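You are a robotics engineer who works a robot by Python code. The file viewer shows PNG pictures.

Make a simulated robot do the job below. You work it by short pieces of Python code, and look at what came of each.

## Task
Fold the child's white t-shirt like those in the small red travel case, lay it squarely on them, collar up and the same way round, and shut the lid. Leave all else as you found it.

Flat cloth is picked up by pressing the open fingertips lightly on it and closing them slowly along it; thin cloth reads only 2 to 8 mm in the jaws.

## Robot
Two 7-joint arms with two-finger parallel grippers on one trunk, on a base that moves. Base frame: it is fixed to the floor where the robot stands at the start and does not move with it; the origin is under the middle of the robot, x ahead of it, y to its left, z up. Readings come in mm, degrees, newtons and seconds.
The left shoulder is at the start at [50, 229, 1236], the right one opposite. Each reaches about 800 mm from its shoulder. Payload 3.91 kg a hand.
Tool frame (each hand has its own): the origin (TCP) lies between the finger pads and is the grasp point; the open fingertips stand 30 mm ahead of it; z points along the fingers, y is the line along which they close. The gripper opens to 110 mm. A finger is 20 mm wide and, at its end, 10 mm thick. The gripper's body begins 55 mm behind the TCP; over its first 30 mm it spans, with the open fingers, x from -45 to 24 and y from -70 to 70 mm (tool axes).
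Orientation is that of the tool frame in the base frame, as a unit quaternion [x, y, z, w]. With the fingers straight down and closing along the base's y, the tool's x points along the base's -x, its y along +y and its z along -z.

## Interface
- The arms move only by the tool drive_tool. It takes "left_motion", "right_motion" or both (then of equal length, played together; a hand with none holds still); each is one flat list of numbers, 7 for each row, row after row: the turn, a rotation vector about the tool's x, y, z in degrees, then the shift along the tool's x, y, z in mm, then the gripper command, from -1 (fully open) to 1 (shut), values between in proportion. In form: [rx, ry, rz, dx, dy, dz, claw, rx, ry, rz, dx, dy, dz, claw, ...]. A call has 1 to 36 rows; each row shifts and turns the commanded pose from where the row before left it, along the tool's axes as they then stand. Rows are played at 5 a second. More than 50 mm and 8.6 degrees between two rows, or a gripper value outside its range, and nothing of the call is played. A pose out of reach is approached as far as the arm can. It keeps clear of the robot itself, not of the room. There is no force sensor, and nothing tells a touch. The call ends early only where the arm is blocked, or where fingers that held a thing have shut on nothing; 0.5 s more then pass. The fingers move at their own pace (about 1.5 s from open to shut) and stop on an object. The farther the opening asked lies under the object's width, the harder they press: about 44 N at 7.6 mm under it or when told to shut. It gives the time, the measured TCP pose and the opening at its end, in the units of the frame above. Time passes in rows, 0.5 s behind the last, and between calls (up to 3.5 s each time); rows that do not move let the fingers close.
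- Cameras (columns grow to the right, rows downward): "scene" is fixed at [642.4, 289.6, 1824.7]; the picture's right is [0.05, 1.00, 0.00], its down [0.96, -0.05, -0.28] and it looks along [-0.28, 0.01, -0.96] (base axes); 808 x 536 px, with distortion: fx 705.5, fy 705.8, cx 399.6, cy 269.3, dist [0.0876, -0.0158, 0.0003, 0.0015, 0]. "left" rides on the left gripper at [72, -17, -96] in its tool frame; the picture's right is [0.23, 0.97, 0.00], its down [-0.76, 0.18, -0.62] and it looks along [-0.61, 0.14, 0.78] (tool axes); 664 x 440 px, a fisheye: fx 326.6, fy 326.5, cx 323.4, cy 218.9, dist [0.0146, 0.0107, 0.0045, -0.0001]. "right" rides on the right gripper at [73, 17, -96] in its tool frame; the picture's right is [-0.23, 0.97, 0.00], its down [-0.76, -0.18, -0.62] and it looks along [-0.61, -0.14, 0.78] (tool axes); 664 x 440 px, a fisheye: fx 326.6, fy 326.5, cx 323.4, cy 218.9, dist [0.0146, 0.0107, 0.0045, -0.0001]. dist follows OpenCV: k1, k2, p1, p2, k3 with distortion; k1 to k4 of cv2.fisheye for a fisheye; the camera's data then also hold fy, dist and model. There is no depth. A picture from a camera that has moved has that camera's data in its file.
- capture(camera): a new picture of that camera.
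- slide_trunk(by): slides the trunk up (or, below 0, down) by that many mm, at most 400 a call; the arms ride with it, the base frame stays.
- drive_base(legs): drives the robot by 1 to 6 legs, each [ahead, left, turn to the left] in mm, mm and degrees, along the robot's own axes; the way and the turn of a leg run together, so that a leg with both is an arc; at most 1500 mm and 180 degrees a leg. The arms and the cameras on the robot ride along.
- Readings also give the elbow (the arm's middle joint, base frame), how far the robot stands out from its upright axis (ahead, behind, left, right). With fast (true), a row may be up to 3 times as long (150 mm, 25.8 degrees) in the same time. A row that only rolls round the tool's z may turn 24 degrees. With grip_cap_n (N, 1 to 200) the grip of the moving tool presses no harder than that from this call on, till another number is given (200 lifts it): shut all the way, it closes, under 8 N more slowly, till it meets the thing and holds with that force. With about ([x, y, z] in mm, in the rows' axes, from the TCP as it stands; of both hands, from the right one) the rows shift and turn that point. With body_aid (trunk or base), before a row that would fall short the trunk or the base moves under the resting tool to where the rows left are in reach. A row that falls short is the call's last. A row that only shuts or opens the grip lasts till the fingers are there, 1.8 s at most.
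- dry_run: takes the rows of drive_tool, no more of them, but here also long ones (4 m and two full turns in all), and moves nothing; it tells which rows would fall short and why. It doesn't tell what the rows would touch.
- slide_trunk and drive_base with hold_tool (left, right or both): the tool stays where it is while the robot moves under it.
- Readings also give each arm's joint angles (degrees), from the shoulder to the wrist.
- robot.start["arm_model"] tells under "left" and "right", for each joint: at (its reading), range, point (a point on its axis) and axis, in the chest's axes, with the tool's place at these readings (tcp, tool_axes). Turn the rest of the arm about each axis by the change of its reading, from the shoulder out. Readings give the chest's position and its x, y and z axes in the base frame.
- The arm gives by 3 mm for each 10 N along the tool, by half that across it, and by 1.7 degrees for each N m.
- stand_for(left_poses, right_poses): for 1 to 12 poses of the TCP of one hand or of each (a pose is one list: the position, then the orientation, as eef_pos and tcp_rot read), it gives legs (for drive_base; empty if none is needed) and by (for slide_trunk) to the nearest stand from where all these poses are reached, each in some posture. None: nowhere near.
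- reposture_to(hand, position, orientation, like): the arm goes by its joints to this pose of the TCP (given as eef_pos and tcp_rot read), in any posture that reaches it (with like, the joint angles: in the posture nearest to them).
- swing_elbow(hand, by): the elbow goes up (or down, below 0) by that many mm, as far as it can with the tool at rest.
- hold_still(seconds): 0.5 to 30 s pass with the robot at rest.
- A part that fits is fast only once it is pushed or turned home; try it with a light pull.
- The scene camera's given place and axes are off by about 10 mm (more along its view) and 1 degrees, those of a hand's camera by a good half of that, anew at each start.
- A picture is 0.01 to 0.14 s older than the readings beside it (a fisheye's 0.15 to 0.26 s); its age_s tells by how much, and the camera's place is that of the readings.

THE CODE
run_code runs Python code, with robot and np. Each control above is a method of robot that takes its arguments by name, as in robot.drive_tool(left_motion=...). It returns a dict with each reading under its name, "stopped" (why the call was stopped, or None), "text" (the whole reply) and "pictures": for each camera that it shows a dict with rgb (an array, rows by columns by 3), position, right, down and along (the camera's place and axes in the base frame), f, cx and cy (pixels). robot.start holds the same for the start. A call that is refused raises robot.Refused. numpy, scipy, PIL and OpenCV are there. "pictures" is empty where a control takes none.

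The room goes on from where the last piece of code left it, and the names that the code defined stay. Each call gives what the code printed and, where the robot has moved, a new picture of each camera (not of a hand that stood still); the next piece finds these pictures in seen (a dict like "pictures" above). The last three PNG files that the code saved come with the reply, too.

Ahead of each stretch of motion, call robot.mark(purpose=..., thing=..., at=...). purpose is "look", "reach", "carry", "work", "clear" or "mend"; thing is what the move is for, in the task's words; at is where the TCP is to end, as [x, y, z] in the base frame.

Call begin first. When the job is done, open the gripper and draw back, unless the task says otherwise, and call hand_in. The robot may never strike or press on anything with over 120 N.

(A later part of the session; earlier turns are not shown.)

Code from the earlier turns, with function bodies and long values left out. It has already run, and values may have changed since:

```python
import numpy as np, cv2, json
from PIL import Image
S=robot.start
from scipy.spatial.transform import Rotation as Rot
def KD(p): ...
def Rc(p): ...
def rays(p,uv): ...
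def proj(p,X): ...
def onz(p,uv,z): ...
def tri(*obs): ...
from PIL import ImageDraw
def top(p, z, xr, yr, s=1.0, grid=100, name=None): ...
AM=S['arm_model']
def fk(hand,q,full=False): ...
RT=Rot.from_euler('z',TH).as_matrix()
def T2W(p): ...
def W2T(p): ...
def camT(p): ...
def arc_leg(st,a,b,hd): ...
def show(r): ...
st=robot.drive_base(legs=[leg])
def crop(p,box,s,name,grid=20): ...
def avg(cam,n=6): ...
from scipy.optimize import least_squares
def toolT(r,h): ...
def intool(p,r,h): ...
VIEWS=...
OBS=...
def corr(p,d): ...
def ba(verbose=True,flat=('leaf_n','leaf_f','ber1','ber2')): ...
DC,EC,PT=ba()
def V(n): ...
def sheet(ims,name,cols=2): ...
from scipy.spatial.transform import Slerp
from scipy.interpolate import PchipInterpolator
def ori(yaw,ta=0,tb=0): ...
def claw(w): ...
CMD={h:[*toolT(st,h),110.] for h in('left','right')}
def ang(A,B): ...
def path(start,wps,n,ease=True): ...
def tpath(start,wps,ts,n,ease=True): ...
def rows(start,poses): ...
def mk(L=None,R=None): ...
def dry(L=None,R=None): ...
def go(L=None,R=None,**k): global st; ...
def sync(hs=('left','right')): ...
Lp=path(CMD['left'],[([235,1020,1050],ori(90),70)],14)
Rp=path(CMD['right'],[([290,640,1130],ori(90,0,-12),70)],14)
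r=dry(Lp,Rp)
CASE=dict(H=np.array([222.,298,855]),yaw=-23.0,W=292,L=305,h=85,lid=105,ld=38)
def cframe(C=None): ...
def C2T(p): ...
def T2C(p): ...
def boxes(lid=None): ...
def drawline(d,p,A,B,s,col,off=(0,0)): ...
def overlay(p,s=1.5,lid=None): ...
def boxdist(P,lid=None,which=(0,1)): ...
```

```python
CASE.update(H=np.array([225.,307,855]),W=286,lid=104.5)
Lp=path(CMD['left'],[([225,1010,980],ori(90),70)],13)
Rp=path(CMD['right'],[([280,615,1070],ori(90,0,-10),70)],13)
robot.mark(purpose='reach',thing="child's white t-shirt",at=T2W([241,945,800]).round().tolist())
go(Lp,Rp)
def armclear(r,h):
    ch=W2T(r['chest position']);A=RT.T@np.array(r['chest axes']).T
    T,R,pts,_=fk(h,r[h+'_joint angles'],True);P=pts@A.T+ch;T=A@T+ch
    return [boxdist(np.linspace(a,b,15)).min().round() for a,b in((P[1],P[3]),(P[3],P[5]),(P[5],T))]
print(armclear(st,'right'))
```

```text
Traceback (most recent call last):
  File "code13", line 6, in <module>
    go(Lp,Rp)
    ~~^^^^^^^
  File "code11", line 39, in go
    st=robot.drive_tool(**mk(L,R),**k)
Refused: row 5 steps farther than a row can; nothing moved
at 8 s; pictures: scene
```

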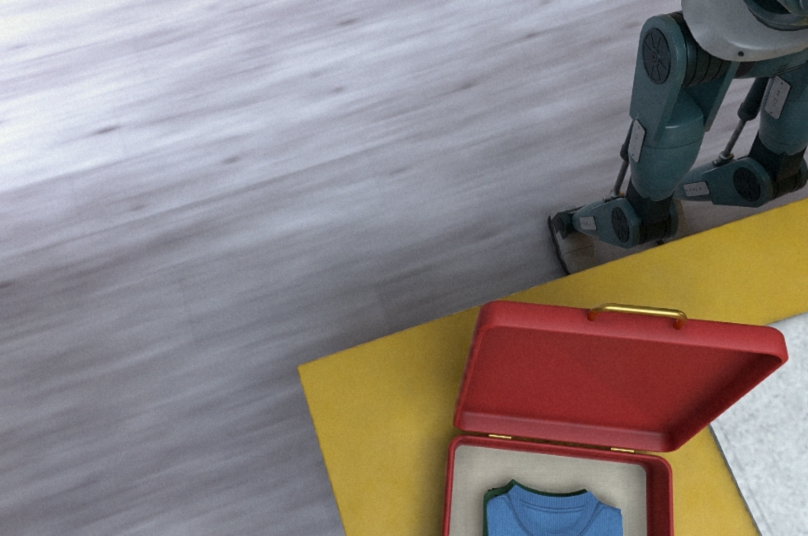

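```python
def steps(h,P):
    r=np.array(rows(CMD[h],P)).reshape(-1,7);return np.linalg.norm(r[:,:3],axis=1).max().round(1),np.linalg.norm(r[:,3:6],axis=1).max().round(1)
def armclear(r,h):
    ch=W2T(r['chest position']);A=RT.T@np.array(r['chest axes']).T
    T,R,pts,_=fk(h,r[h+'_joint angles'],True);P=pts@A.T+ch;T=A@T+ch
    return [float(boxdist(np.linspace(a,b,15)).min().round()) for a,b in((P[1],P[3]),(P[3],P[5]),(P[5],T))]
Lp=path(CMD['left'],[([225,1010,980],ori(90),70)],18)
Rp=path(CMD['right'],[([280,615,1070],ori(90,0,-10),70)],18)
print(steps('left',Lp),steps('right',Rp))
go(Lp,Rp)
print(armclear(st,'right'))
```

```text
(np.float64(8.0), np.float64(28.4)) (np.float64(8.1), np.float64(31.9))
left err [-8.2 14.  10.5] 5.3
right err [-8.4 13.2  7.3] 4.6
stopped: None t 11.8
left T [ 216.8 1024.   990.5] x [-0.09  1.    0.  ] z [ 0.  0. -1.] grip 73.4 q [-66.5, 146.8, 48.9, 106.2, 103.3, -59.2, -23.1] elb [  76. 1242. 1331.]
right T [ 271.6  628.2 1077.3] x [-0.08  0.98 -0.16] z [ 0.01 -0.16 -0.99] grip 72.9 q [107.2, 41.2, -108.5, 95.4, -83.9, 89.2, -42.2] elb [  71.  437. 1303.]
base T [-223.  851.    0.] 0.9 chest z 1236.0 [-456.0, 47.0]
[176.0, 151.0, 171.0]
at 12 s; pictures: scene, right, left
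```

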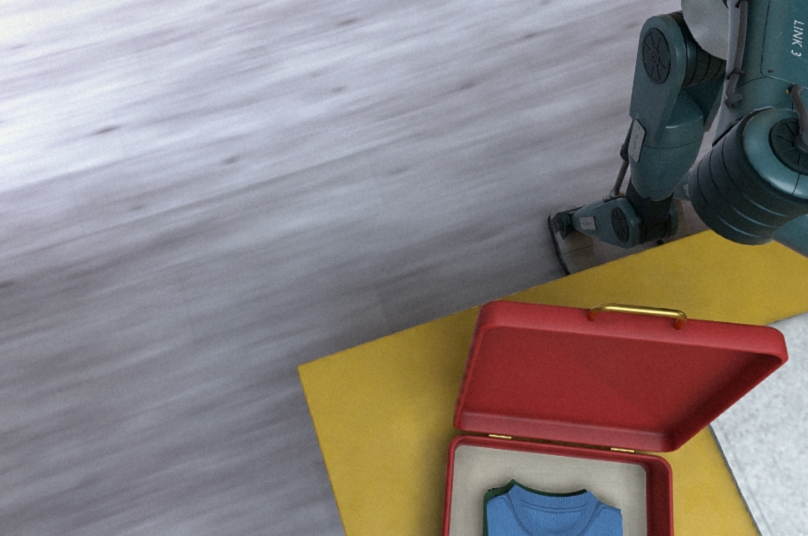

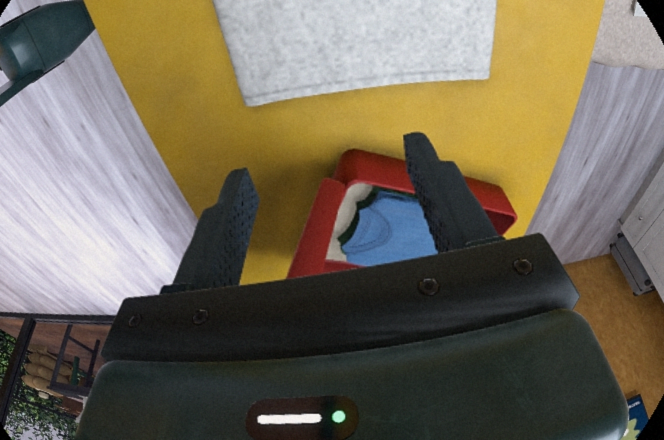

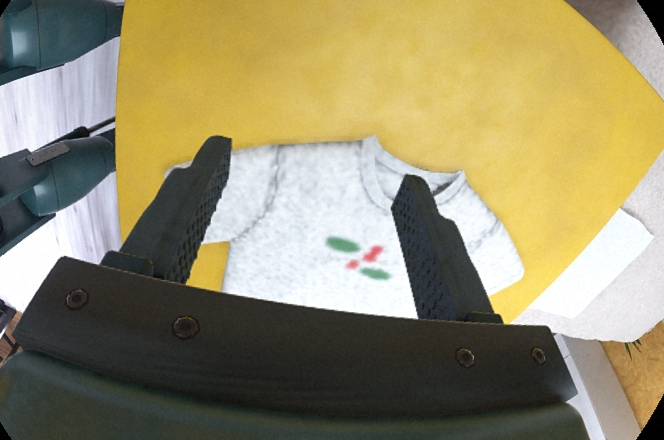

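```python
print(st['text'][:600])
sync()
def chest(r=None,dz=0,base=None):
    r=r or st
    if base is not None:
        return np.array([base[0],base[1],base[3]],float),Rot.from_euler('z',base[2],degrees=True).as_matrix()
    return W2T(r['chest position'])+[0,0,dz],RT.T@np.array(r['chest axes']).T
def ik(h,p,R,q0,ch=None,wq=0.02):
    c,A=ch or chest();pl=A.T@(np.array(p)-c);Rl=A.T@R
    rg=np.array(AM[h]['range']);q0=np.clip(q0,rg[:,0]+3,rg[:,1]-3)
    def f(q):
        T,M=fk(h,q);return np.r_[T-pl,np.degrees(Rot.from_matrix(Rl.T@M).as_rotvec())*3,wq*(q-q0)]
    s=least_squares(f,q0,bounds=(rg[:,0]+2,rg[:,1]-2));T,M,pts,_=fk(h,s.x,True)
    return s.x.round(1),round(float(np.linalg.norm(s.fun[:6])),1),(pts[3]@A.T+c).round()
for q0 in([60,45,60,90,-70,80,0],[60,45,-60,90,70,80,0],[60,45,-60,90,-100,-80,0],[60,45,60,90,100,-80,0]):
    print(q0,ik('left',[238,960,900],ori(90),q0))
P2={h:avg(h) for h in('left','right')}
crop(P2['right'],(200,40,560,300),4.2,'a.png',10);crop(P2['left'],(150,100,550,330),3.8,'b.png',10)
```

```text
t: 11.8
left_eef_pos: [417.4, 1191.6, 990.5]
left_tcp_rot: [0.567, 0.824, 0.001, -0.001]
left_grip_width: 73.4
left_joint angles: [-66.5, 146.8, 48.9, 106.2, 103.3, -59.2, -23.1]
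left_elbow: [222.9, 1364.0, 1331.1]
left hand out of reach, approached as far as the arm can: row 16 (row 16: joint 1, 2 at its end (1 is at the shoulder); short by 3.0 mm and 1.0 degrees)
right_eef_pos: [576.7, 825.1, 1077.3]
right_tcp_rot: [0.57, 0.817, -0.049, 0.066]
right_grip_width: 72.9
right_joint angles: [107.2, 41.2, -108.5, 95.4, -83.9, 89.2, -42.2]
right_elbow: [434.9, 586.8, 1303.1]
left joints allow a tur
[60, 45, 60, 90, -70, 80, 0] (array([  33.5,   10.2,  -35.6,   91.9, -151.3,  113. ,  128.3]), 0.0, array([  10., 1128.,  989.]))
[60, 45, -60, 90, 70, 80, 0] (array([ 107.5,    9.8, -145. ,   91.9,  -65.2,   40.4,  150.9]), 0.1, array([ 125., 1127., 1313.]))
[60, 45, -60, 90, -100, -80, 0] (array([  33.6,   10.2,  -35.6,   91.9,   28.7, -113. ,  -51.7]), 0.0, array([  10., 1128.,  989.]))
[60, 45, 60, 90, 100, -80, 0] (array([  42.9,   19.7,  -51.2,   91.9,   45.1, -104.9,  -40.3]), 0.0, array([  37., 1175., 1027.]))
at 12 s; pictures: a.png, b.png
```

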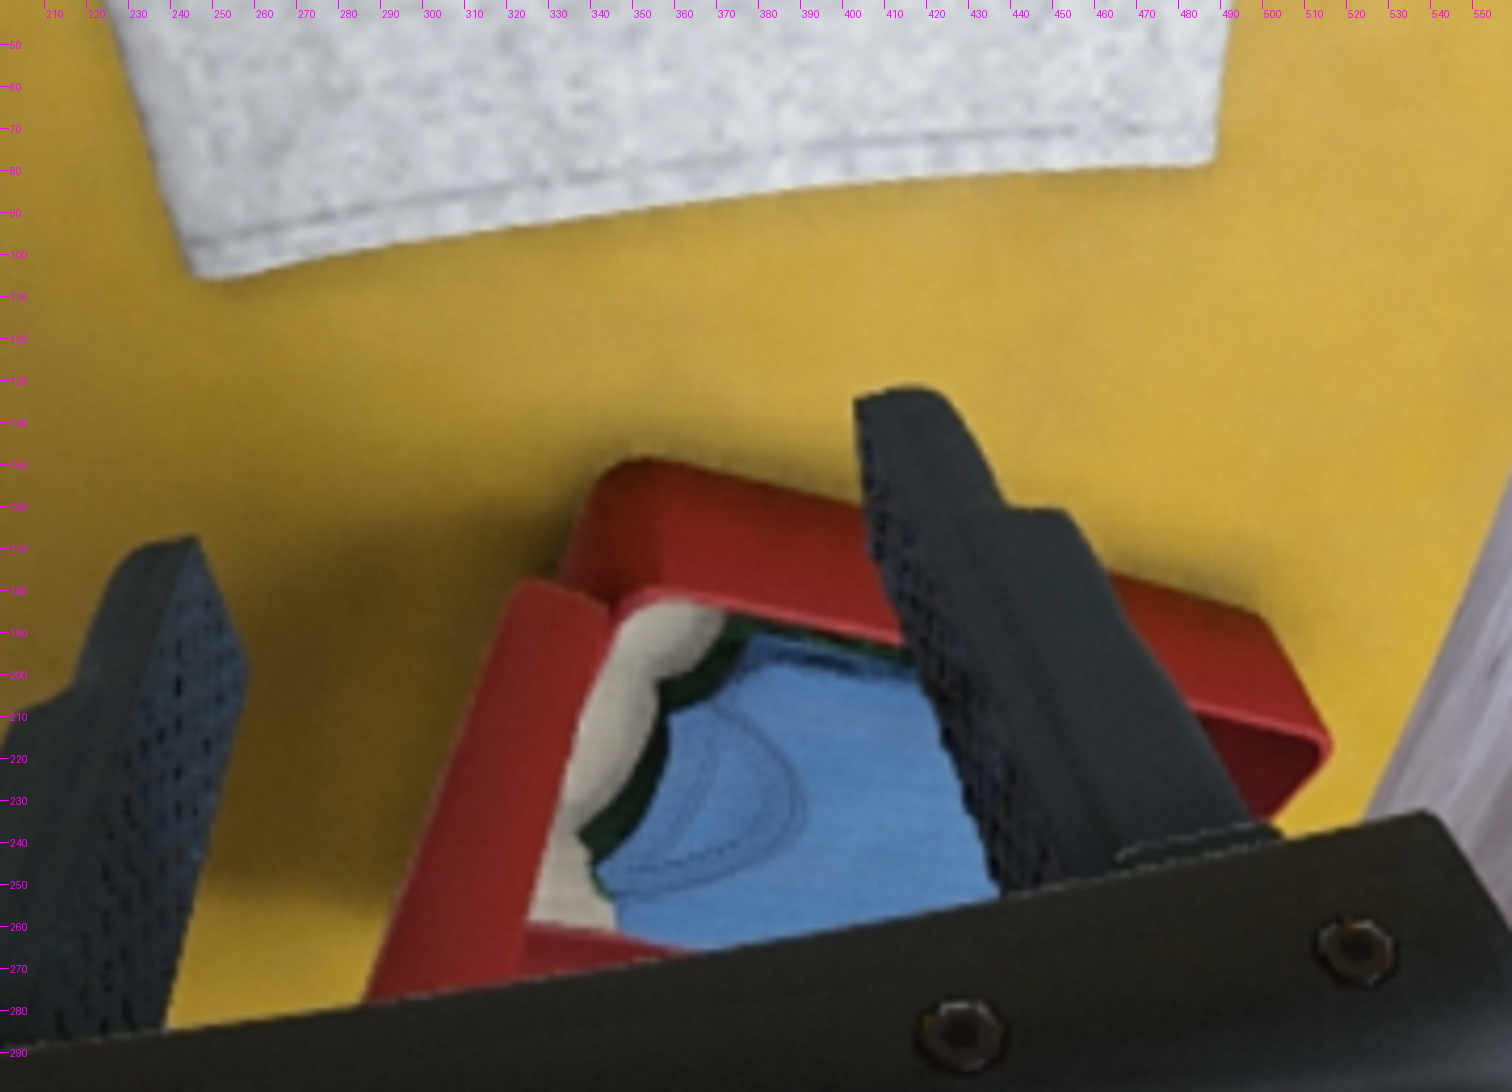

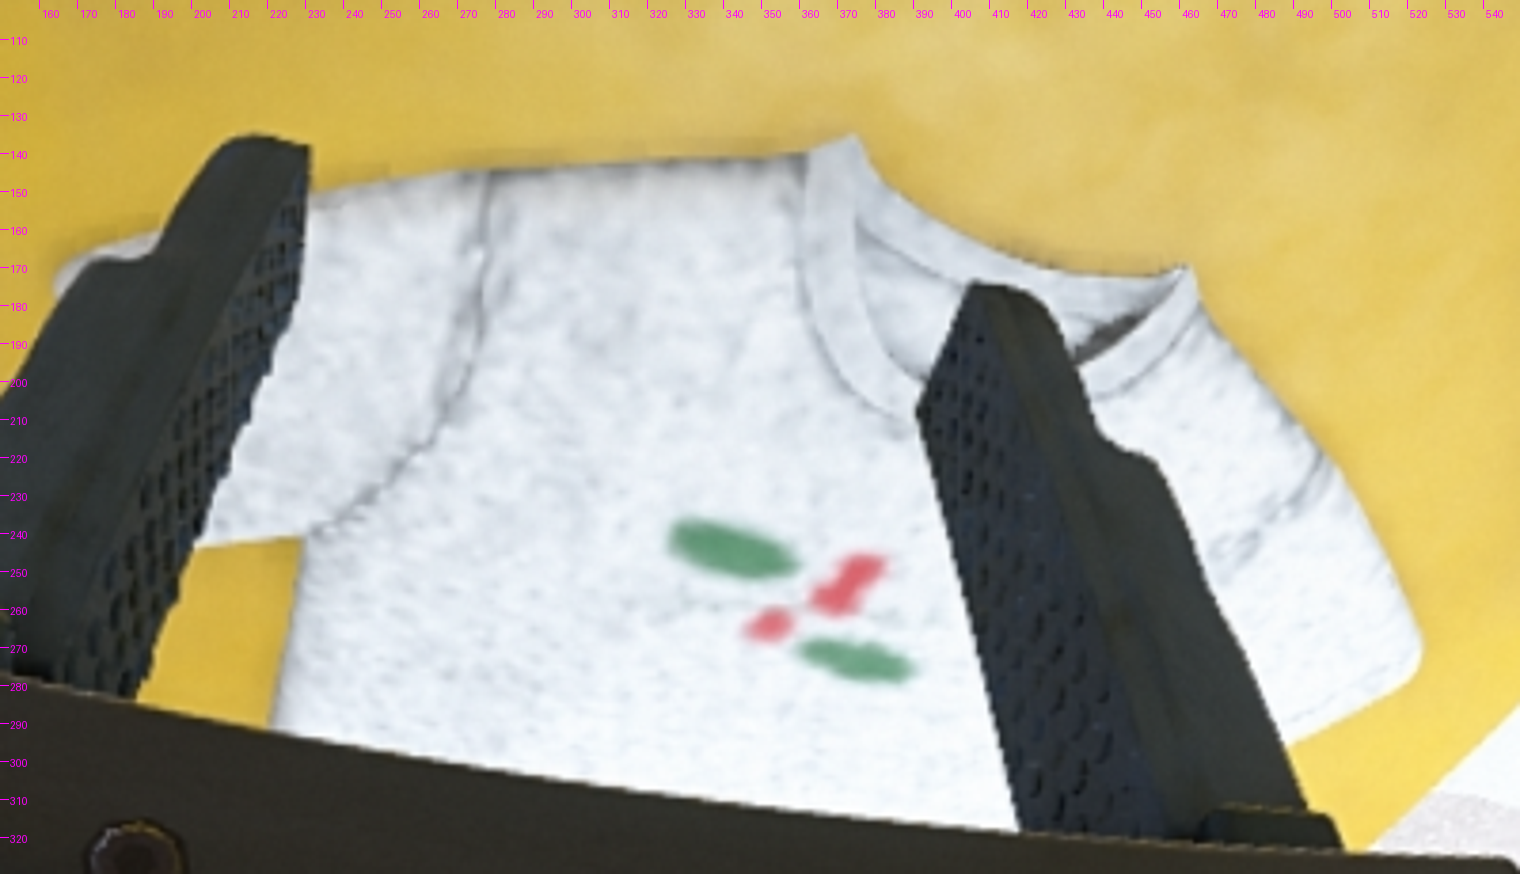

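```python
VIEWS['L2']=('left',P2['left']);VIEWS['R2']=('right',P2['right'])
for n,uv in dict(col_n=(374.2,134.8),col_f=(462.4,169.5),sh_n=(278.4,144.5),sh_f=(497.9,217.9),pit=(229.5,240.8),leaf_n=(342.1,244.0),leaf_f=(374.8,273.4),ber1=(351.9,264.0),ber2=(372.4,253.4)).items():OBS[n]['L2']=uv
OBS['slv_f']={'L2':(523.7,275.3),'R1':(351.7,249.5)}
OBS['hem_n']['R2']=(245.9,105.0)
OBS['bluecol_r']['R2']=(340.9,245.2)
OBS['bluecol_l']={'S':(588.5,490.8),'R2':(359.0,209.5)}
OBS['tfar_l']={'L0':(591.5,317),'L2':(668,114)}
del OBS['tfar_l']
DC,EC,PT=ba()
print(onz(V('R2'),[(245.9,105),(488.5,77.8),(360,87.5)],778).round(1))
sheet([top(V('R2'),822,(150,600),(50,500),1.6,50),top(V('R1'),822,(150,600),(50,500),1.6,50)],'a.png')
```

```text
cost 20.762853717400876 fg [-0.47  0.58 -0.01]
scene [ 0.23 -0.16 -0.3   0.41  1.44 -1.38]
left [-0.36  0.13 -0.16  3.48 -0.34  8.48]
right [ 0.99 -0.1  -0.19 -1.63  1.46 -6.75]
L0 [-0.15 -0.06  0.15 -0.06 -1.14 -0.57]
R0 [ 0.11 -0.03 -0.09  0.34  0.74  0.29]
L1 [-0.06  0.07 -0.15 -1.36 -0.79  0.54]
R1 [ 0.19  0.08 -0.27  0.39  1.2  -2.35]
L2 [-0.03  0.14  0.19 -0.98 -0.57  0.67]
R2 [-0.14 -0.15 -0.07  1.22 -1.41 -0.67]
slv_o [ 75.8 873.  779.1] [2.  2.2 3.4]
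slv_i [132.3 779.2 782.5] [2.1 2.3 3.2]
pit [167.2 794.3 779.4] [2.  2.3 3.3]
sh_n [196.3 943.  778.4] [2.  2.  3.6]
col_n [284.  983.9 776.7] [2.3 2.  4. ]
col_f [393.8 981.6 778.4] [3.1 2.1 4.4]
leaf_n [301.9 841.2 785. ] [2.3 2.2 3.5]
leaf_f [362.3 805.7 785.1] [2.5 2.3 3.6]
ber1 [326.4 812.7 785.1] [2.4 2.3 3.5]
ber2 [343.9 838.8 785. ] [2.4 2.2 3.6]
sh_f [483.3 938.1 776.8] [3.6 2.3 4.4]
hem_n [165.5 531.7 780.2] [2.2 2.9 4.1]
tcorner [3.600e+00 7.000e-01 7.699e+02] [3.1 3.  6.3]
bluecol_r [257.2 240.  809.3] [2.7 3.3 4.2]
slv_f [589.1 869.4 791.2] [6.5 3.3 5.9]
bluecol_l [296.1 331.2 809.6] [2.7 3.7 4.3]
[[164.5 530.  778. ]
 [495.8 528.9 778. ]
 [316.1 528.5 778. ]]
at 12 s; pictures: a.png
```

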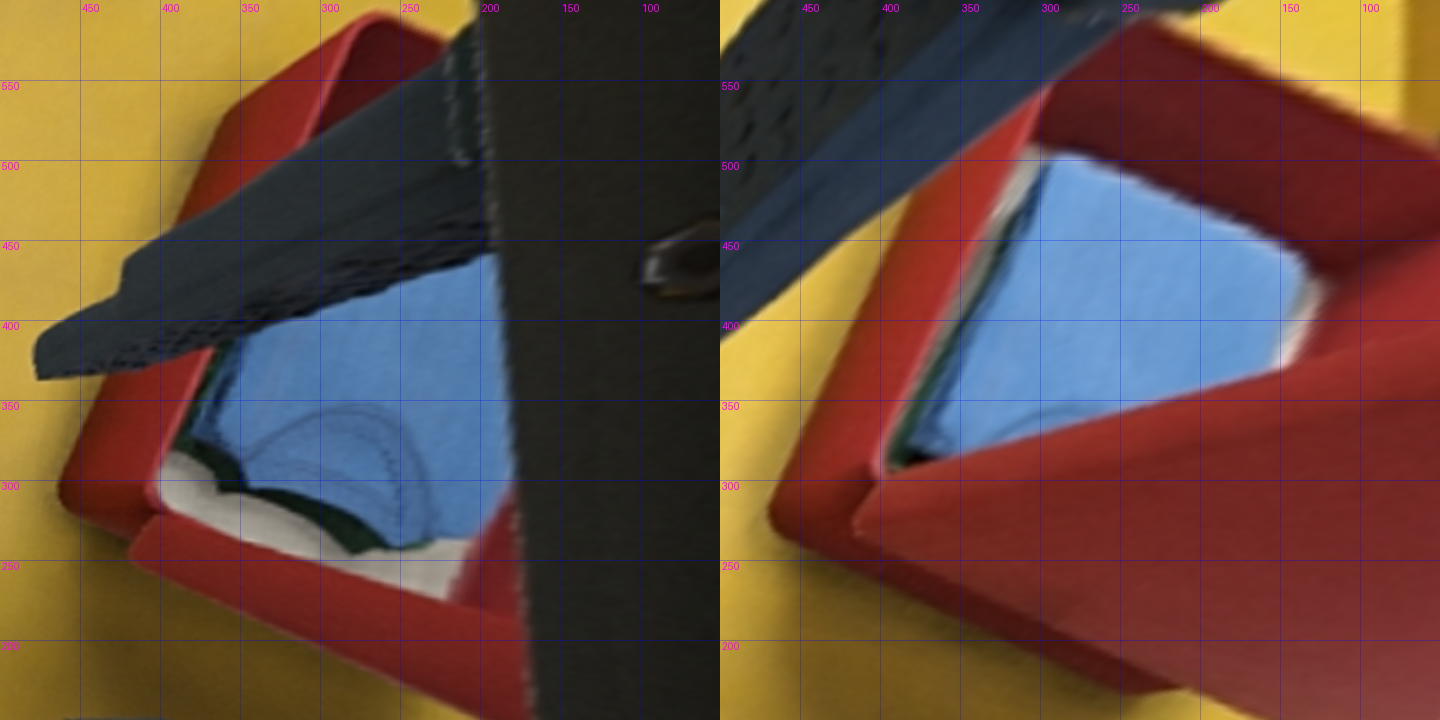

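```python
ZT=773.
def tp(tip,R,w): return [np.array(tip,float)-30*R[:,2],R,w]
def track(h,P,q0,ch=None,every=3):
    q=np.array(q0,float);out=[]
    for i,(p,R,w) in enumerate(P):
        q,e,el=ik(h,p,R,q,ch);out.append((q,e,el))
        if i%every==0 or e>1 or i==len(P)-1:print(' ',h[0],np.round(p),q.round(),e,el)
    return q
def flip(bL,bR,tbL,tbR):
    W=[(241,0,0,0),(215,25,110,0),(120,85,290,0),(40,110,385,0),(200,110,205,5),(395,110,10,10)]
    return [tp([a,bL+db,ZT+hh],ori(90,ta,tbL),0) for a,db,hh,ta in W],[tp([a,bR+db,ZT+hh],ori(90,ta,tbR),0) for a,db,hh,ta in W]
FL,FR=flip(940,546,0,-10)
for dz in(-60,-120):
    print('dz',dz)
    track('left',FL,[65,35,-80,92,70,-88,-30],chest(dz=dz),1)
    track('right',FR,[80,40,-90,92,-75,88,-40],chest(dz=dz),1)
```

```text
dz -60
  l [241. 940. 803.] [ 62.  24. -84.  86.  64. -83. -29.] 0.0 [  83. 1192. 1039.]
  l [215. 965. 913.] [ 69.  32. -78. 103.  73. -95. -23.] 0.0 [  82. 1234. 1084.]
  l [ 120. 1025. 1093.] [  87.   46.  -63.  125.  102. -111.  -10.] 0.0 [  53. 1296. 1172.]
  l [  40. 1050. 1188.] [ 109.   53.  -62.  130.  129. -113.   -2.] 0.0 [  13. 1320. 1249.]
  l [ 197. 1050. 1008.] [ 88.  51. -84. 116.  86. -93. -25.] 0.0 [  36. 1312. 1171.]
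  l [ 390. 1050.  813.] [ 72.  23. -91.  55.  75. -66. -55.] 0.0 [ 105. 1189. 1086.]
  r [241. 551. 803.] [  74.   50. -102.   92. -109.   74.  -41.] 0.0 [  38.  400. 1114.]
  r [215. 576. 913.] [  85.   56.  -98.  108. -102.   88.  -35.] 0.0 [  26.  382. 1156.]
  r [ 120.  636. 1093.] [106.  54. -86. 127. -75. 107. -16.] 0.0 [  25.  388. 1233.]
  r [  40.  661. 1188.] [122.  49. -78. 130. -50. 112.  -2.] 0.0 [  16.  405. 1297.]
  r [ 197.  661. 1007.] [ 101.   46. -100.  116.  -92.   93.  -19.] 0.0 [  62.  419. 1217.]
  r [390. 661. 812.] [  79.   20. -106.   55. -103.   66.  -46.] 0.0 [ 125.  542. 1111.]
dz -120
  l [241. 940. 803.] [ 66.  25. -81.  91.  69. -89. -26.] 0.0 [  91. 1201. 1004.]
  l [215. 965. 913.] [  75.   32.  -74.  104.   80. -101.  -21.] 0.0 [  90. 1234. 1051.]
  l [ 120. 1025. 1093.] [  99.   45.  -65.  120.  112. -113.  -10.] 0.0 [  53. 1291. 1159.]
  l [  40. 1050. 1188.] [ 128.   52.  -75.  120.  136. -113.   -9.] 0.0 [ -15. 1315. 1247.]
  l [ 197. 1050. 1008.] [106.  50. -93. 114.  98. -92. -26.] 0.0 [  31. 1310. 1173.]
  l [ 390. 1050.  813.] [  83.   26. -102.   62.   85.  -66.  -52.] 0.0 [ 111. 1203. 1079.]
  r [241. 551. 803.] [  80.   54.  -99.   98. -106.   81.  -42.] 0.0 [  31.  388. 1078.]
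  r [215. 576. 913.] [ 91.  57. -94. 110. -97.  95. -36.] 0.0 [  23.  379. 1117.]
  r [ 120.  636. 1093.] [114.  52. -83. 121. -67. 113. -17.] 0.0 [  24.  395. 1202.]
  r [  40.  661. 1188.] [141.  47. -90. 120. -42. 113. -11.] 0.0 [ -23.  412. 1291.]
  r [ 197.  661. 1007.] [ 118.   44. -108.  114.  -80.   91.  -22.] 0.0 [  47.  426. 1222.]
  r [390. 661. 812.] [  90.   21. -116.   62.  -93.   67.  -44.] 0.0 [ 129.  533. 1108.]
at 12 s; pictures: none, as the robot has not moved
```

```python
def clear_q(h,q,ch=None,lid=None):
    c,A=ch or chest();T,R,pts,_=fk(h,q,True);P=pts@A.T+c;T=A@T+c
    return [float(boxdist(np.linspace(a,b,20),lid).min().round()) for a,b in((P[1],P[3]),(P[3],P[5]),(P[5],T))]
track('right',Rp[:16],S['right_joint angles'],every=15)
track('left',Lp[:16],S['left_joint angles'],every=15)
for tb in(-10,-20):
  g=tp([241,546,ZT],ori(90,0,tb),0)
  for q0 in([30,10,-30,90,-150,100,-40],[40,20,-50,90,-140,100,-40],[50,30,-70,90,-120,90,-40],[70,40,-90,90,-100,80,-40],[110,40,-130,90,-80,60,-40]):
    q,e,el=ik('right',g[0],g[1],q0);print(tb,q,e,el,clear_q('right',q))
print('continuing from now')
Rp=path(CMD['right'],[tp([255,590,900],ori(90,0,-15),60),tp([241,546,ZT],ori(90,0,-15),60)],12)
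q=st['right_joint angles']
for p,R,w in Rp:
    q,e,el=ik('right',p,R,q);print(p.round(),q,e,el,clear_q('right',q))
```

```text
r [ 134.  899. 1220.] [114.   8. -84.  94. -65.  97. -89.] 0.0 [ 114.  603. 1366.]
  r [ 273.  629. 1078.] [ 107.   41. -108.   95.  -84.   89.  -42.] 0.0 [  73.  439. 1303.]
  l [ 102. 1251. 1140.] [  8.  99.   5. 121. 105. -96.  30.] 0.0 [-164. 1388. 1291.]
  l [ 214. 1031.  994.] [-64. 145.  47. 108. 104. -57. -22.] 4.4 [  67. 1251. 1339.]
  l [ 219. 1022.  988.] [-64. 145.  46. 109. 103. -55. -25.] 12.5 [  67. 1251. 1338.]
-10 [  25.1   32.2  -33.1   84.4 -149.7   95.1  -65.7] 0.0 [ -37.  470. 1000.] [221.0, 95.0, 104.0]
-10 [  33.1   39.6  -49.    84.4 -138.4   89.1  -57.5] 0.0 [ -19.  440. 1035.] [184.0, 84.0, 104.0]
-10 [  46.8   45.4  -71.6   84.4 -126.2   80.2  -49.4] 0.0 [   8.  419. 1082.] [141.0, 70.0, 105.0]
-10 [  63.7   46.6  -97.2   84.4 -114.8   69.8  -43. ] 0.0 [  38.  415. 1133.] [101.0, 56.0, 104.0]
-10 [  89.2   36.  -139.5   84.4  -93.6   48.   -36.6] 0.0 [  93.  456. 1217.] [98.0, 36.0, 104.0]
-20 [  27.9   30.2  -40.1   83.3 -157.5   98.9  -60.9] 0.0 [ -24.  481. 1001.] [213.0, 121.0, 113.0]
-20 [  36.    36.4  -55.3   83.3 -146.1   94.4  -52.4] 0.0 [  -4.  455. 1033.] [178.0, 107.0, 113.0]
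-20 [  49.2   41.   -76.6   83.3 -133.2   86.9  -43.6] 0.0 [  24.  438. 1078.] [134.0, 88.0, 113.0]
-20 [  65.2   41.3 -101.2   83.3 -120.6   77.   -36.1] 0.0 [  56.  437. 1129.] [93.0, 70.0, 113.0]
-20 [  88.8   29.3 -141.8   83.3  -98.    54.9  -27.7] 0.0 [ 110.  487. 1215.] [93.0, 50.0, 113.0]
continuing from now
[ 270.  627. 1067.] [ 106.3   41.3 -109.2   95.9  -84.9   88.3  -41.4] 0.0 [  72.  436. 1299.] [172.0, 145.0, 169.0]
[ 269.  625. 1053.] [ 105.2   41.4 -110.    96.4  -86.2   87.1  -40.4] 0.0 [  73.  436. 1294.] [168.0, 137.0, 167.0]
[ 267.  621. 1033.] [ 103.5   41.5 -111.3   96.9  -88.2   85.4  -39. ] 0.0 [  74.  435. 1286.] [160.0, 125.0, 163.0]
[ 264.  616. 1006.] [ 101.    41.6 -113.1   97.2  -90.9   83.2  -37.3] 0.0 [  76.  435. 1275.] [150.0, 107.0, 156.0]
[260. 609. 973.] [  97.9   41.4 -115.1   96.8  -94.2   80.5  -35.2] 0.0 [  78.  436. 1261.] [137.0, 88.0, 149.0]
[256. 600. 937.] [  94.3   40.9 -117.2   95.6  -97.7   77.6  -33.1] 0.0 [  81.  438. 1246.] [123.0, 68.0, 141.0]
[252. 590. 901.] [  90.5   40.8 -118.9   93.8 -100.7   73.9  -32.5] 0.0 [  81.  438. 1229.] [109.0, 51.0, 132.0]
[248. 580. 869.] [  87.    40.7 -120.3   91.4 -103.1   70.2  -32.7] 0.0 [  80.  438. 1213.] [98.0, 43.0, 124.0]
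[246. 570. 843.] [  84.1   40.5 -121.3   89.  -104.7   67.2  -33.2] 0.0 [  79.  439. 1200.] [91.0, 42.0, 116.0]
[243. 563. 824.] [  81.9   40.2 -121.9   86.9 -105.8   64.9  -33.6] 0.0 [  78.  440. 1191.] [86.0, 46.0, 112.0]
[242. 558. 811.] [  80.4   40.  -122.3   85.4 -106.4   63.3  -34. ] 0.0 [  78.  441. 1184.] [84.0, 48.0, 111.0]
[241. 554. 802.] [  79.3   39.8 -122.5   84.1 -106.8   62.1  -34.3] 0.0 [  77.  442. 1179.] [82.0, 50.0, 109.0]
at 12 s; pictures: none, as the robot has not moved
```

```python
gR=tp([241,560,ZT+75],ori(90,0,-15),60);gL=tp([240,945,ZT+85],ori(90),60)
qR,e,el=ik('right',gR[0],gR[1],[45,35,-65,92,-125,98,-45]);print(qR,e,el)
qL,e,el=ik('left',gL[0],gL[1],[55,28,-68,92,55,-95,-33]);print(qL,e,el)
def jpath(h,q1,n=9):
    c,A=chest();q0=np.array(st[h+'_joint angles'])
    for u in np.linspace(0,1,n):
        q=q0+u*(q1-q0);T,R,pts,_=fk(h,q,True);print(h[0],(A@T+c).round(),(A@pts[3]+c).round(),(A@R[:,2]).round(2),clear_q(h,q))
jpath('right',qR);jpath('left',qL)
g=tp([241,546,ZT],ori(90,0,-15),0);q,e,el=ik('right',g[0],g[1],qR);print(q,clear_q('right',q))
FL,FR=flip(940,546,0,-15)
for h,F,q in(('left',FL,qL),('right',FR,q)):
    for i,(p,R,w) in enumerate(path(F[0],F[1:],30)):
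        q,e,el=ik(h,p,R,q)
        if i%3==2:print(h[0],p.round(),q.round(),e,el,clear_q(h,q))
```

```text
[  47.9   44.6  -63.4   94.2 -129.7   97.3  -46.3] 0.0 [  14.  421. 1086.]
[ 53.5  23.1 -68.3  89.1  56.6 -94.1 -32.4] 0.0 [  65. 1189. 1068.]
r [ 272.  628. 1078.] [  71.  437. 1303.] [ 0.01 -0.16 -0.99] [176.0, 151.0, 171.0]
r [ 274.  631. 1052.] [  76.  436. 1273.] [ 0.01 -0.17 -0.99] [148.0, 125.0, 174.0]
r [ 275.  631. 1027.] [  78.  434. 1244.] [ 0.02 -0.17 -0.99] [122.0, 98.0, 175.0]
r [ 275.  629. 1001.] [  76.  432. 1214.] [ 0.03 -0.17 -0.99] [100.0, 74.0, 173.0]
r [273. 623. 976.] [  70.  431. 1186.] [ 0.03 -0.17 -0.98] [87.0, 55.0, 167.0]
r [269. 615. 951.] [  61.  429. 1158.] [ 0.03 -0.18 -0.98] [86.0, 49.0, 158.0]
r [263. 603. 926.] [  48.  426. 1132.] [ 0.02 -0.2  -0.98] [96.0, 55.0, 146.0]
r [253. 587. 901.] [  32.  424. 1108.] [ 0.02 -0.23 -0.97] [115.0, 65.0, 130.0]
r [241. 568. 877.] [  14.  421. 1086.] [ 0.   -0.26 -0.97] [136.0, 74.0, 111.0]
l [ 217. 1024.  990.] [  76. 1242. 1331.] [-0.  0. -1.] [699.0, 543.0, 542.0]
l [ 246. 1194. 1034.] [   2. 1310. 1356.] [ 0.1   0.17 -0.98] [699.0, 685.0, 685.0]
l [ 210. 1325. 1045.] [ -77. 1359. 1338.] [ 0.09  0.24 -0.97] [699.0, 802.0, 802.0]
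l [ 154. 1390. 1005.] [-137. 1387. 1282.] [ 0.03  0.18 -0.98] [699.0, 874.0, 874.0]
l [ 123. 1379.  932.] [-160. 1391. 1203.] [-0.03  0.05 -1.  ] [699.0, 888.0, 888.0]
l [ 132. 1304.  864.] [-141. 1370. 1124.] [-0.08 -0.09 -0.99] [699.0, 844.0, 844.0]
l [ 169. 1189.  831.] [ -85. 1327. 1066.] [-0.12 -0.17 -0.98] [699.0, 747.0, 736.0]
l [ 211. 1062.  843.] [  -9. 1265. 1046.] [-0.12 -0.13 -0.98] [699.0, 614.0, 606.0]
l [240. 945. 888.] [  65. 1190. 1068.] [ 0.  0. -1.] [690.0, 470.0, 470.0]
[  43.    42.   -66.3   84.1 -134.    86.6  -49. ] [152.0, 85.0, 109.0]
l [233. 949. 844.] [ 50.  23. -70.  86.  54. -89. -34.] 0.0 [  54. 1189. 1053.] [691.0, 476.0, 476.0]
l [218. 963. 904.] [ 53.  28. -67.  97.  58. -96. -30.] 0.0 [  55. 1214. 1071.] [697.0, 484.0, 484.0]
l [183. 989. 989.] [  57.   35.  -61.  113.   68. -107.  -23.] 0.0 [  52. 1248. 1099.] [699.0, 508.0, 506.0]
l [ 117. 1026. 1097.] [  70.   45.  -57.  129.   91. -113.  -11.] 0.0 [  45. 1293. 1170.] [699.0, 564.0, 546.0]
l [  44. 1050. 1183.] [  90.   53.  -55.  138.  117. -113.   -1.] 0.0 [  23. 1323. 1248.] [699.0, 626.0, 583.0]
l [ 151. 1050. 1060.] [  74.   53.  -69.  126.   83. -101.  -20.] 0.0 [  21. 1320. 1187.] [699.0, 577.0, 567.0]
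l [ 246. 1050.  956.] [ 67.  44. -77. 103.  68. -87. -34.] 0.0 [  42. 1288. 1148.] [699.0, 569.0, 569.0]
l [ 314. 1050.  886.] [ 64.  35. -79.  81.  64. -77. -44.] 0.0 [  65. 1247. 1122.] [699.0, 581.0, 581.0]
l [ 359. 1050.  842.] [ 62.  26. -80.  62.  63. -69. -53.] 0.0 [  82. 1204. 1106.] [693.0, 591.0, 591.0]
l [ 390. 1050.  813.] [ 62.  17. -79.  44.  65. -63. -62.] 0.0 [  94. 1159. 1098.] [672.0, 599.0, 599.0]
r [233. 562. 843.] [  45.   45.  -65.   92. -132.   93.  -46.] 0.0 [   6.  422. 1077.] [145.0, 82.0, 109.0]
r [218. 576. 903.] [  48.   47.  -62.  102. -128.  102.  -42.] 0.0 [   7.  411. 1093.] [136.0, 81.0, 118.0]
r [183. 603. 988.] [  57.   49.  -62.  116. -116.  113.  -32.] 0.0 [  21.  403. 1126.] [113.0, 87.0, 138.0]
r [ 117.  640. 1096.] [ 89.  50. -79. 130. -87. 113. -10.] 0.0 [  48.  400. 1235.] [124.0, 124.0, 173.0]
r [  44.  664. 1182.] [109.  46. -77. 137. -61. 113.   5.] 0.0 [  49.  416. 1316.] [194.0, 194.0, 226.0]
r [ 151.  664. 1059.] [ 94.  45. -93. 125. -94. 102. -10.] 0.0 [  67.  421. 1250.] [130.0, 130.0, 192.0]
r [247. 664. 955.] [  84.   38. -100.  102. -109.   89.  -22.] 0.0 [  90.  454. 1206.] [91.0, 76.0, 200.0]
r [314. 664. 885.] [  78.   29. -102.   80. -113.   78.  -30.] 0.0 [ 108.  496. 1171.] [73.0, 62.0, 221.0]
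r [359. 664. 841.] [  73.   20. -102.   60. -114.   71.  -39.] 0.0 [ 117.  540. 1144.] [81.0, 81.0, 238.0]
r [390. 664. 812.] [  69.   11. -101.   40. -112.   66.  -48.] 0.0 [ 119.  585. 1122.] [119.0, 119.0, 250.0]
at 12 s; pictures: none, as the robot has not moved
```

```python
def flip(bL,bR,tbL,tbR,sh=150):
    W=[(241,0,0,0),(215,.25,110,0),(120,.8,290,0),(40,1,385,0),(200,1,205,5),(395,1,10,10)]
    return [tp([a,bL+db*sh,ZT+hh],ori(90,ta,tbL),0) for a,db,hh,ta in W],[tp([a,bR+db*sh,ZT+hh],ori(90,ta,tbR),0) for a,db,hh,ta in W]
q=np.array(st['right_joint angles'])
for db in np.linspace(0,110,6):
    ch=chest(base=(-221,852+db,0.9,1236));q,e,el=ik('right',*CMD['right'][:2],q,ch)
print(q,el,clear_q('right',q,ch))
FL,FR=flip(940,546,0,-12)
for p,R,w in path(CMD['right'],[tp([255,590,900],ori(90,0,-12),60),FR[0]],8):
    q,e,el=ik('right',p,R,q,ch);print(p.round(),q.round(),e,el,clear_q('right',q,ch))
qL,e,el=ik('left',gL[0],gL[1],[60,20,-75,92,60,-92,-30],ch);print(qL,e,el)
for h,F,q in(('left',FL,qL),('right',FR,q)):
    for i,(p,R,w) in enumerate(path(F[0],F[1:],30)):
        q,e,el=ik(h,p,R,q,ch)
        if i%3==2:print(h[0],p.round(),q.round(),e,el,clear_q(h,q,ch))
```

```text
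[ 108.9   55.1 -110.9   94.2  -87.4   89.5  -56.7] [  21.  493. 1292.] [207.0, 165.0, 171.0]
[ 270.  626. 1061.] [ 108.   56. -112.   95.  -89.   88.  -56.] 0.0 [  21.  492. 1286.] [204.0, 156.0, 168.0]
[ 267.  621. 1034.] [ 105.   56. -113.   95.  -91.   85.  -54.] 0.0 [  20.  490. 1277.] [197.0, 141.0, 162.0]
[262. 612. 991.] [ 101.   57. -115.   95.  -94.   80.  -52.] 0.0 [  21.  488. 1262.] [186.0, 118.0, 152.0]
[256. 598. 938.] [  95.   56. -118.   93.  -98.   74.  -50.] 0.0 [  23.  489. 1243.] [173.0, 96.0, 139.0]
[250. 583. 885.] [  89.   56. -120.   89. -101.   67.  -50.] 0.0 [  26.  491. 1223.] [161.0, 83.0, 126.0]
[246. 568. 844.] [  84.   54. -121.   84. -102.   61.  -52.] 0.0 [  29.  495. 1205.] [152.0, 82.0, 115.0]
[243. 558. 818.] [  81.   53. -121.   81. -102.   58.  -53.] 0.0 [  31.  499. 1193.] [147.0, 84.0, 109.0]
[241. 552. 802.] [  78.   52. -122.   78. -102.   55.  -54.] 0.0 [  33.  502. 1185.] [145.0, 85.0, 107.0]
[ 59.7   5.9 -76.6  75.2  58.4 -91.  -25.5] 0.0 [  95. 1209. 1083.]
l [234. 953. 844.] [ 56.   7. -79.  73.  56. -86. -27.] 0.0 [  85. 1212. 1066.] [739.0, 480.0, 480.0]
l [218. 973. 902.] [ 59.  13. -76.  86.  59. -94. -22.] 0.0 [  90. 1245. 1082.] [764.0, 495.0, 495.0]
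l [ 184. 1011.  986.] [  63.   21.  -70.  104.   67. -105.  -15.] 0.0 [  91. 1288. 1108.] [787.0, 528.0, 527.0]
l [ 121. 1059. 1092.] [  73.   30.  -63.  123.   87. -113.   -2.] 0.0 [  92. 1335. 1165.] [796.0, 595.0, 579.0]
l [  43. 1090. 1185.] [  91.   35.  -57.  134.  114. -113.   13.] 0.0 [  86. 1360. 1251.] [796.0, 663.0, 623.0]
l [ 147. 1090. 1064.] [  77.   39.  -72.  123.   83. -103.  -10.] 0.0 [  71. 1375. 1184.] [796.0, 618.0, 608.0]
l [ 245. 1090.  958.] [ 70.  34. -80. 100.  67. -89. -26.] 0.0 [  76. 1352. 1145.] [796.0, 608.0, 608.0]
l [ 313. 1090.  887.] [ 66.  25. -83.  78.  63. -78. -37.] 0.0 [  88. 1311. 1122.] [794.0, 619.0, 619.0]
l [ 359. 1090.  842.] [ 64.  17. -83.  58.  63. -70. -47.] 0.0 [  98. 1267. 1107.] [776.0, 630.0, 630.0]
l [ 390. 1090.  813.] [ 64.   8. -82.  38.  65. -63. -57.] 0.0 [ 103. 1217. 1100.] [739.0, 637.0, 637.0]
r [234. 565. 843.] [  84.   56. -121.   87. -103.   61.  -50.] 0.0 [  21.  488. 1207.] [158.0, 84.0, 112.0]
r [218. 586. 902.] [  92.   61. -120.   99. -104.   70.  -46.] 0.0 [   2.  474. 1231.] [179.0, 92.0, 126.0]
r [184. 623. 985.] [ 102.   66. -117.  114. -100.   83.  -40.] 0.0 [ -21.  461. 1257.] [206.0, 137.0, 157.0]
r [ 121.  672. 1091.] [ 115.   68. -109.  130.  -86.   98.  -28.] 0.0 [ -38.  456. 1287.] [235.0, 217.0, 203.0]
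r [  43.  702. 1184.] [130.  66. -98. 140. -61. 108. -16.] 0.0 [ -53.  460. 1326.] [270.0, 270.0, 259.0]
r [ 147.  702. 1063.] [ 111.   60. -111.  128.  -92.   91.  -23.] 0.0 [-1.000e+00  4.770e+02  1.291e+03] [217.0, 204.0, 230.0]
r [245. 702. 957.] [  97.   48. -116.  105. -103.   76.  -28.] 0.0 [  56.  519. 1253.] [164.0, 144.0, 239.0]
r [313. 702. 887.] [  87.   38. -116.   83. -104.   66.  -36.] 0.0 [  91.  563. 1213.] [135.0, 129.0, 257.0]
r [359. 702. 842.] [  80.   29. -115.   64. -102.   60.  -44.] 0.0 [ 109.  605. 1177.] [142.0, 142.0, 273.0]
r [390. 702. 812.] [  74.   21. -113.   46.  -99.   57.  -53.] 0.0 [ 116.  645. 1146.] [172.0, 172.0, 285.0]
at 12 s; pictures: none, as the robot has not moved
```

```python
def poseW(g): return T2W(g[0]).round(2).tolist(),Rot.from_matrix(RT@g[1]).as_quat().round(5).tolist()
robot.mark(purpose='reach',thing="child's white t-shirt",at=T2W([241,546,803]).round().tolist())
st=robot.drive_base(legs=[arc_leg(st,-218,961,0)],hold_tool='right');show(st)
gL=tp([240,950,ZT+115],ori(90),73)
qL,e,el=ik('left',gL[0],gL[1],[62,14,-76,85,62,-94,-22]);print(qL,e,el)
jpath('left',qL)
```

```text
stopped: None t 14.8
left T [ 224.5 1127.6  990.8] x [-0.08  1.    0.  ] z [-0.  0. -1.] grip 73.4 q [-66.4, 146.8, 48.8, 106.3, 103.4, -59.2, -23.1] elb [  87. 1348. 1331.]
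right T [ 272.6  628.7 1078.2] x [-0.07  0.98 -0.16] z [ 0.01 -0.16 -0.99] grip 72.9 q [107.8, 54.2, -109.2, 94.2, -87.6, 90.2, -56.3] elb [  22.  493. 1290.]
base T [-216.  962.    0.] -0.3 chest z 1236.1 [-456.0, 47.0]
[ 62.5   9.3 -76.4  81.5  61.8 -93.8 -21.9] 0.0 [ 112. 1222. 1098.]
l [ 224. 1128.  991.] [  86. 1348. 1331.] [-0.  0. -1.] [791.0, 647.0, 646.0]
l [ 256. 1311. 1037.] [   5. 1423. 1355.] [ 0.11  0.16 -0.98] [791.0, 804.0, 804.0]
l [ 214. 1446. 1041.] [ -78. 1475. 1328.] [ 0.09  0.19 -0.98] [791.0, 930.0, 930.0]
l [ 158. 1498.  983.] [-136. 1500. 1258.] [ 0.03  0.09 -1.  ] [791.0, 999.0, 999.0]
l [ 137. 1459.  898.] [-147. 1494. 1167.] [-0.03 -0.1  -0.99] [791.0, 997.0, 996.0]
l [ 160. 1349.  835.] [-108. 1457. 1086.] [-0.1  -0.26 -0.96] [791.0, 923.0, 895.0]
l [ 200. 1205.  824.] [ -34. 1395. 1041.] [-0.17 -0.31 -0.94] [791.0, 791.0, 751.0]
l [ 230. 1063.  859.] [  49. 1314. 1047.] [-0.17 -0.21 -0.96] [791.0, 631.0, 606.0]
l [240. 950. 918.] [ 112. 1222. 1098.] [ 0. -0. -1.] [742.0, 472.0, 472.0]
at 15 s; pictures: scene, left
```

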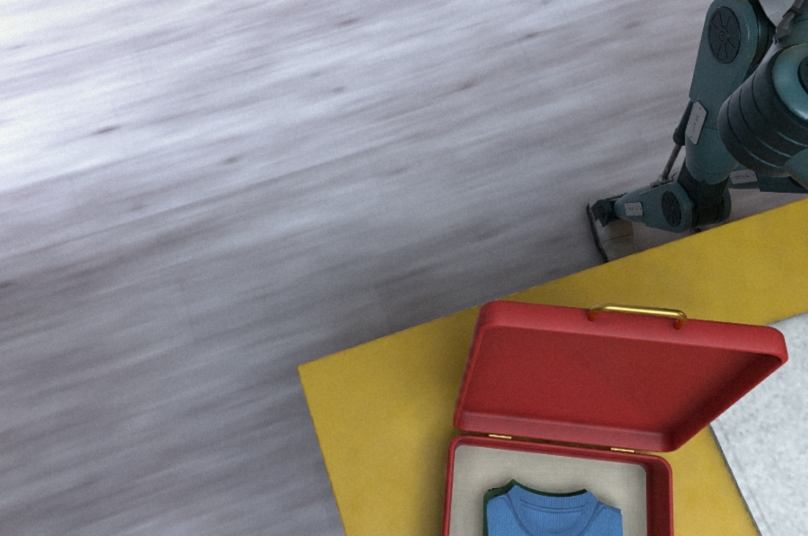

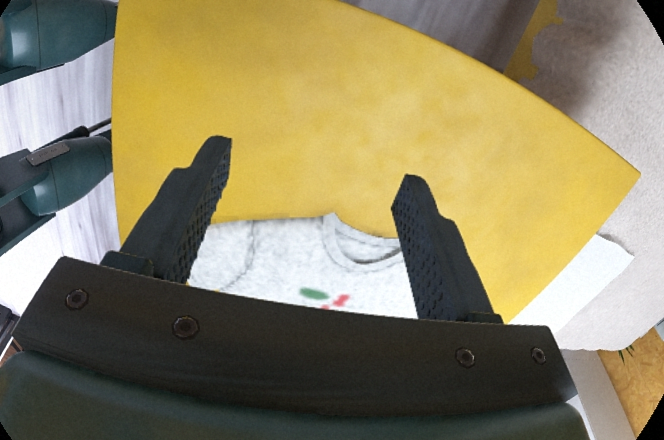

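```python
gL=tp([240,955,ZT+135],ori(90),73)
qL,e,el=ik('left',gL[0],gL[1],[64,20,-76,88,64,-94,-22]);print(qL,e,el)
p_,o_=poseW(gL)
robot.mark(purpose='reach',thing="child's white t-shirt",at=T2W([241,940,803]).round().tolist())
st=robot.reposture_to(hand='left',position=p_,orientation=o_,like=qL.tolist());show(st);print(st['text'][:900]);sync()
```

```text
[ 65.   10.6 -76.6  83.8  64.6 -95.  -20.7] 0.0 [ 117. 1229. 1110.]
Traceback (most recent call last):
  File "code22", line 6, in <module>
    st=robot.reposture_to(hand='left',position=p_,orientation=o_,like=qL.tolist());show(st);print(st['text'][:900]);sync()
Refused: it found no way there; nothing moved
at 15 s; pictures: scene
```

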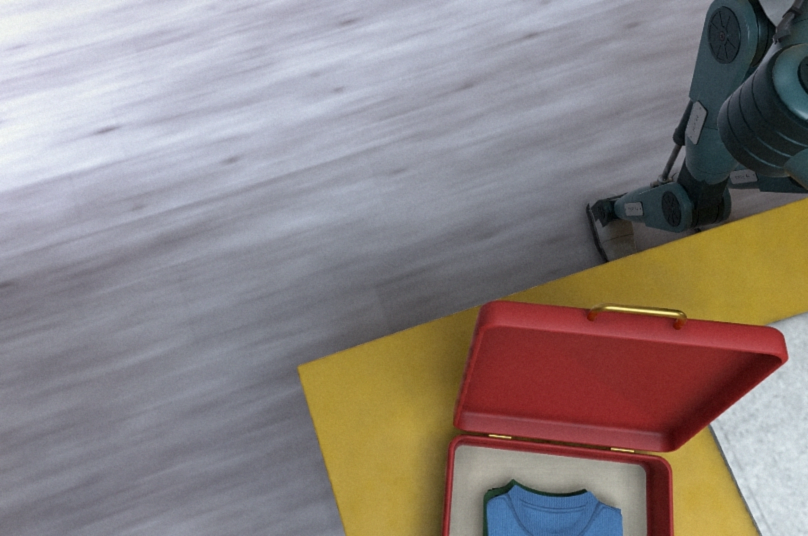

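```python
c_,A_=chest();q0=np.array(st['left_joint angles'])
def dev(q0,q1,h='left'):
    T=np.array([A_@fk(h,q0+u*(q1-q0))[0]+c_ for u in np.linspace(0,1,13)]);a,b=T[0],T[-1]
    t=np.clip((T-a)@(b-a)/max((b-a)@(b-a),1),0,1);return np.linalg.norm(T-a-t[:,None]*(b-a),axis=1).max(),min(a[2],b[2])-T[:,2].min()
res=[]
for a in(100,170,240):
  for b in(1000,1130,1250,1350):
    for z in(950,1050):
      for qq in([10,70,-30,110,90,-90,0],[60,60,-80,110,80,-85,-20],[20,30,-30,110,60,-110,-10],[110,70,-120,110,100,-70,-20]):
        q,e,el=ik('left',[a,b,z],ori(90),qq)
        if e<1 and q[1]<88:res.append((*np.round(dev(q0,q)),a,b,z,q))
res.sort(key=lambda r:r[0])
for r in res[:25]:print(r)
```

```text
(np.float64(82.0), np.float64(0.0), 100, 1350, 1050, array([  -0.5,   68.4,   13.7,  126.9,   79.5, -113. ,  -57.7]))
(np.float64(102.0), np.float64(0.0), 170, 1350, 1050, array([  36.1,   72.1,  -26.4,  113. ,   80.7, -105.5,  -58.7]))
(np.float64(102.0), np.float64(0.0), 170, 1350, 1050, array([  28.9,   65.1,  -14.6,  113. ,   75.3, -113. ,  -60.4]))
(np.float64(122.0), np.float64(0.0), 100, 1350, 950, array([ -10.1,   57.3,    9.3,  123.7,   61.2, -105.2,  -65.7]))
(np.float64(131.0), np.float64(0.0), 170, 1350, 1050, array([ 71.7,  80.1, -69.1, 113. ,  88.3, -93.8, -57.6]))
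(np.float64(132.0), np.float64(0.0), 100, 1250, 1050, array([  31.7,   64.3,  -23.1,  134.9,   81.8, -113. ,  -34.5]))
(np.float64(133.0), np.float64(0.0), 100, 1250, 1050, array([  35.6,   67.6,  -28.3,  134.9,   83.4, -109.3,  -34. ]))
(np.float64(142.0), np.float64(0.0), 170, 1350, 950, array([ 15.4,  62.1, -16.2, 110.1,  65. , -99.9, -64.2]))
(np.float64(144.0), np.float64(0.0), 170, 1350, 950, array([ 25.5,  71. , -32.6, 110.1,  72. , -90.6, -60.5]))
(np.float64(162.0), np.float64(0.0), 100, 1250, 1050, array([ 71.6,  77.4, -69.4, 134.9,  89.1, -94.7, -33. ]))
(np.float64(164.0), np.float64(0.0), 170, 1350, 1050, array([ 116.4,   79.6, -118.5,  113. ,   93.3,  -85.9,  -57.7]))
(np.float64(168.0), np.float64(1.0), 100, 1250, 950, array([  11.2,   58.5,  -21.2,  131.4,   61.4, -104.3,  -43.1]))
(np.float64(168.0), np.float64(0.0), 240, 1350, 1050, array([  51.2,   60.3,  -37. ,   96.9,   73.2, -109.4,  -64.7]))
(np.float64(169.0), np.float64(0.0), 240, 1350, 1050, array([  47.3,   57.2,  -30.1,   96.9,   69.5, -113. ,  -66. ]))
(np.float64(173.0), np.float64(0.0), 100, 1250, 950, array([ 22.5,  67.8, -36.5, 131.4,  66.7, -94.5, -38.2]))
(np.float64(176.0), np.float64(0.0), 170, 1250, 1050, array([  46.4,   58. ,  -36.3,  120. ,   77.6, -112.8,  -40.8]))
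(np.float64(176.0), np.float64(0.0), 170, 1250, 1050, array([  46.1,   57.9,  -36. ,  120. ,   77.5, -113. ,  -40.8]))
(np.float64(176.0), np.float64(0.0), 170, 1350, 950, array([ 62.5,  78.2, -77.1, 110.1,  79.9, -78.7, -57.6]))
(np.float64(177.0), np.float64(0.0), 240, 1350, 1050, array([ 75.3,  68.1, -70.6,  96.9,  85.3, -96.3, -62.1]))
(np.float64(188.0), np.float64(0.0), 170, 1250, 1050, array([ 73.9,  67.6, -70.5, 120. ,  87. , -96.9, -38.6]))
(np.float64(190.0), np.float64(0.0), 240, 1350, 1050, array([ 113.4,   66.8, -119.3,   96.9,   98.1,  -81.4,  -62.6]))
(np.float64(193.0), np.float64(0.0), 100, 1250, 1050, array([ 117.1,   76.7, -118.3,  134.9,   93. ,  -84.4,  -33.2]))
(np.float64(200.0), np.float64(1.0), 240, 1350, 950, array([ 40.7,  59.5, -40.6,  94.1,  67.6, -95.6, -66.6]))
(np.float64(201.0), np.float64(1.0), 240, 1350, 950, array([  33.1,   53.1,  -26.8,   94.1,   59.9, -102.7,  -70.2]))
(np.float64(202.0), np.float64(11.0), 170, 1350, 950, array([ 106.1,   76. , -126.8,  110.1,   86.3,  -68.8,  -56.3]))
at 15 s; pictures: none, as the robot has not moved
```

```python
g=[np.array([155,1250,1025.]),ori(90),73]
q,e,el=ik('left',g[0],g[1],[42,61,-36,123,77,-108,-39]);print(q,e,dev(q0,q))
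gL=tp([240,940,ZT+55],ori(90),60);gR=tp([241,546,ZT+55],ori(90,0,-12),60)
qq=track('left',path(g,[gL],14),q,every=13)
p_,o_=poseW(g)
robot.mark(purpose='reach',thing="child's white t-shirt",at=T2W([241,940,803]).round().tolist())
st=robot.reposture_to(hand='left',position=p_,orientation=o_,like=q.tolist());show(st);sync()
```

```text
[  41.5   60.9  -37.1  123.2   75.9 -108.2  -40.2] 0.0 (np.float64(171.40465421965638), np.float64(0.0))
  l [ 158. 1241. 1020.] [  42.   59.  -38.  123.   75. -108.  -39.] 0.0 [ -38. 1450. 1120.]
  l [240. 940. 858.] [ 49.   3. -66.  74.  45. -94. -31.] 0.0 [  75. 1191. 1039.]
stopped: None t 18.9
left T [ 154.9 1249.8 1024.9] x [0. 1. 0.] z [ 0.  0. -1.] grip 73.4 q [41.7, 60.9, -37.3, 123.5, 75.8, -108.2, -40.2] elb [ -44. 1457. 1126.]
right T [ 272.6  629.4 1078.2] x [-0.08  0.98 -0.16] z [ 0.01 -0.16 -0.99] grip 72.9 q [107.9, 54.1, -109.2, 94.2, -87.6, 90.3, -56.3] elb [  22.  493. 1290.]
base T [-216.  962.    0.] -0.3 chest z 1235.8 [-456.0, 47.0]
at 19 s; pictures: scene, left
```

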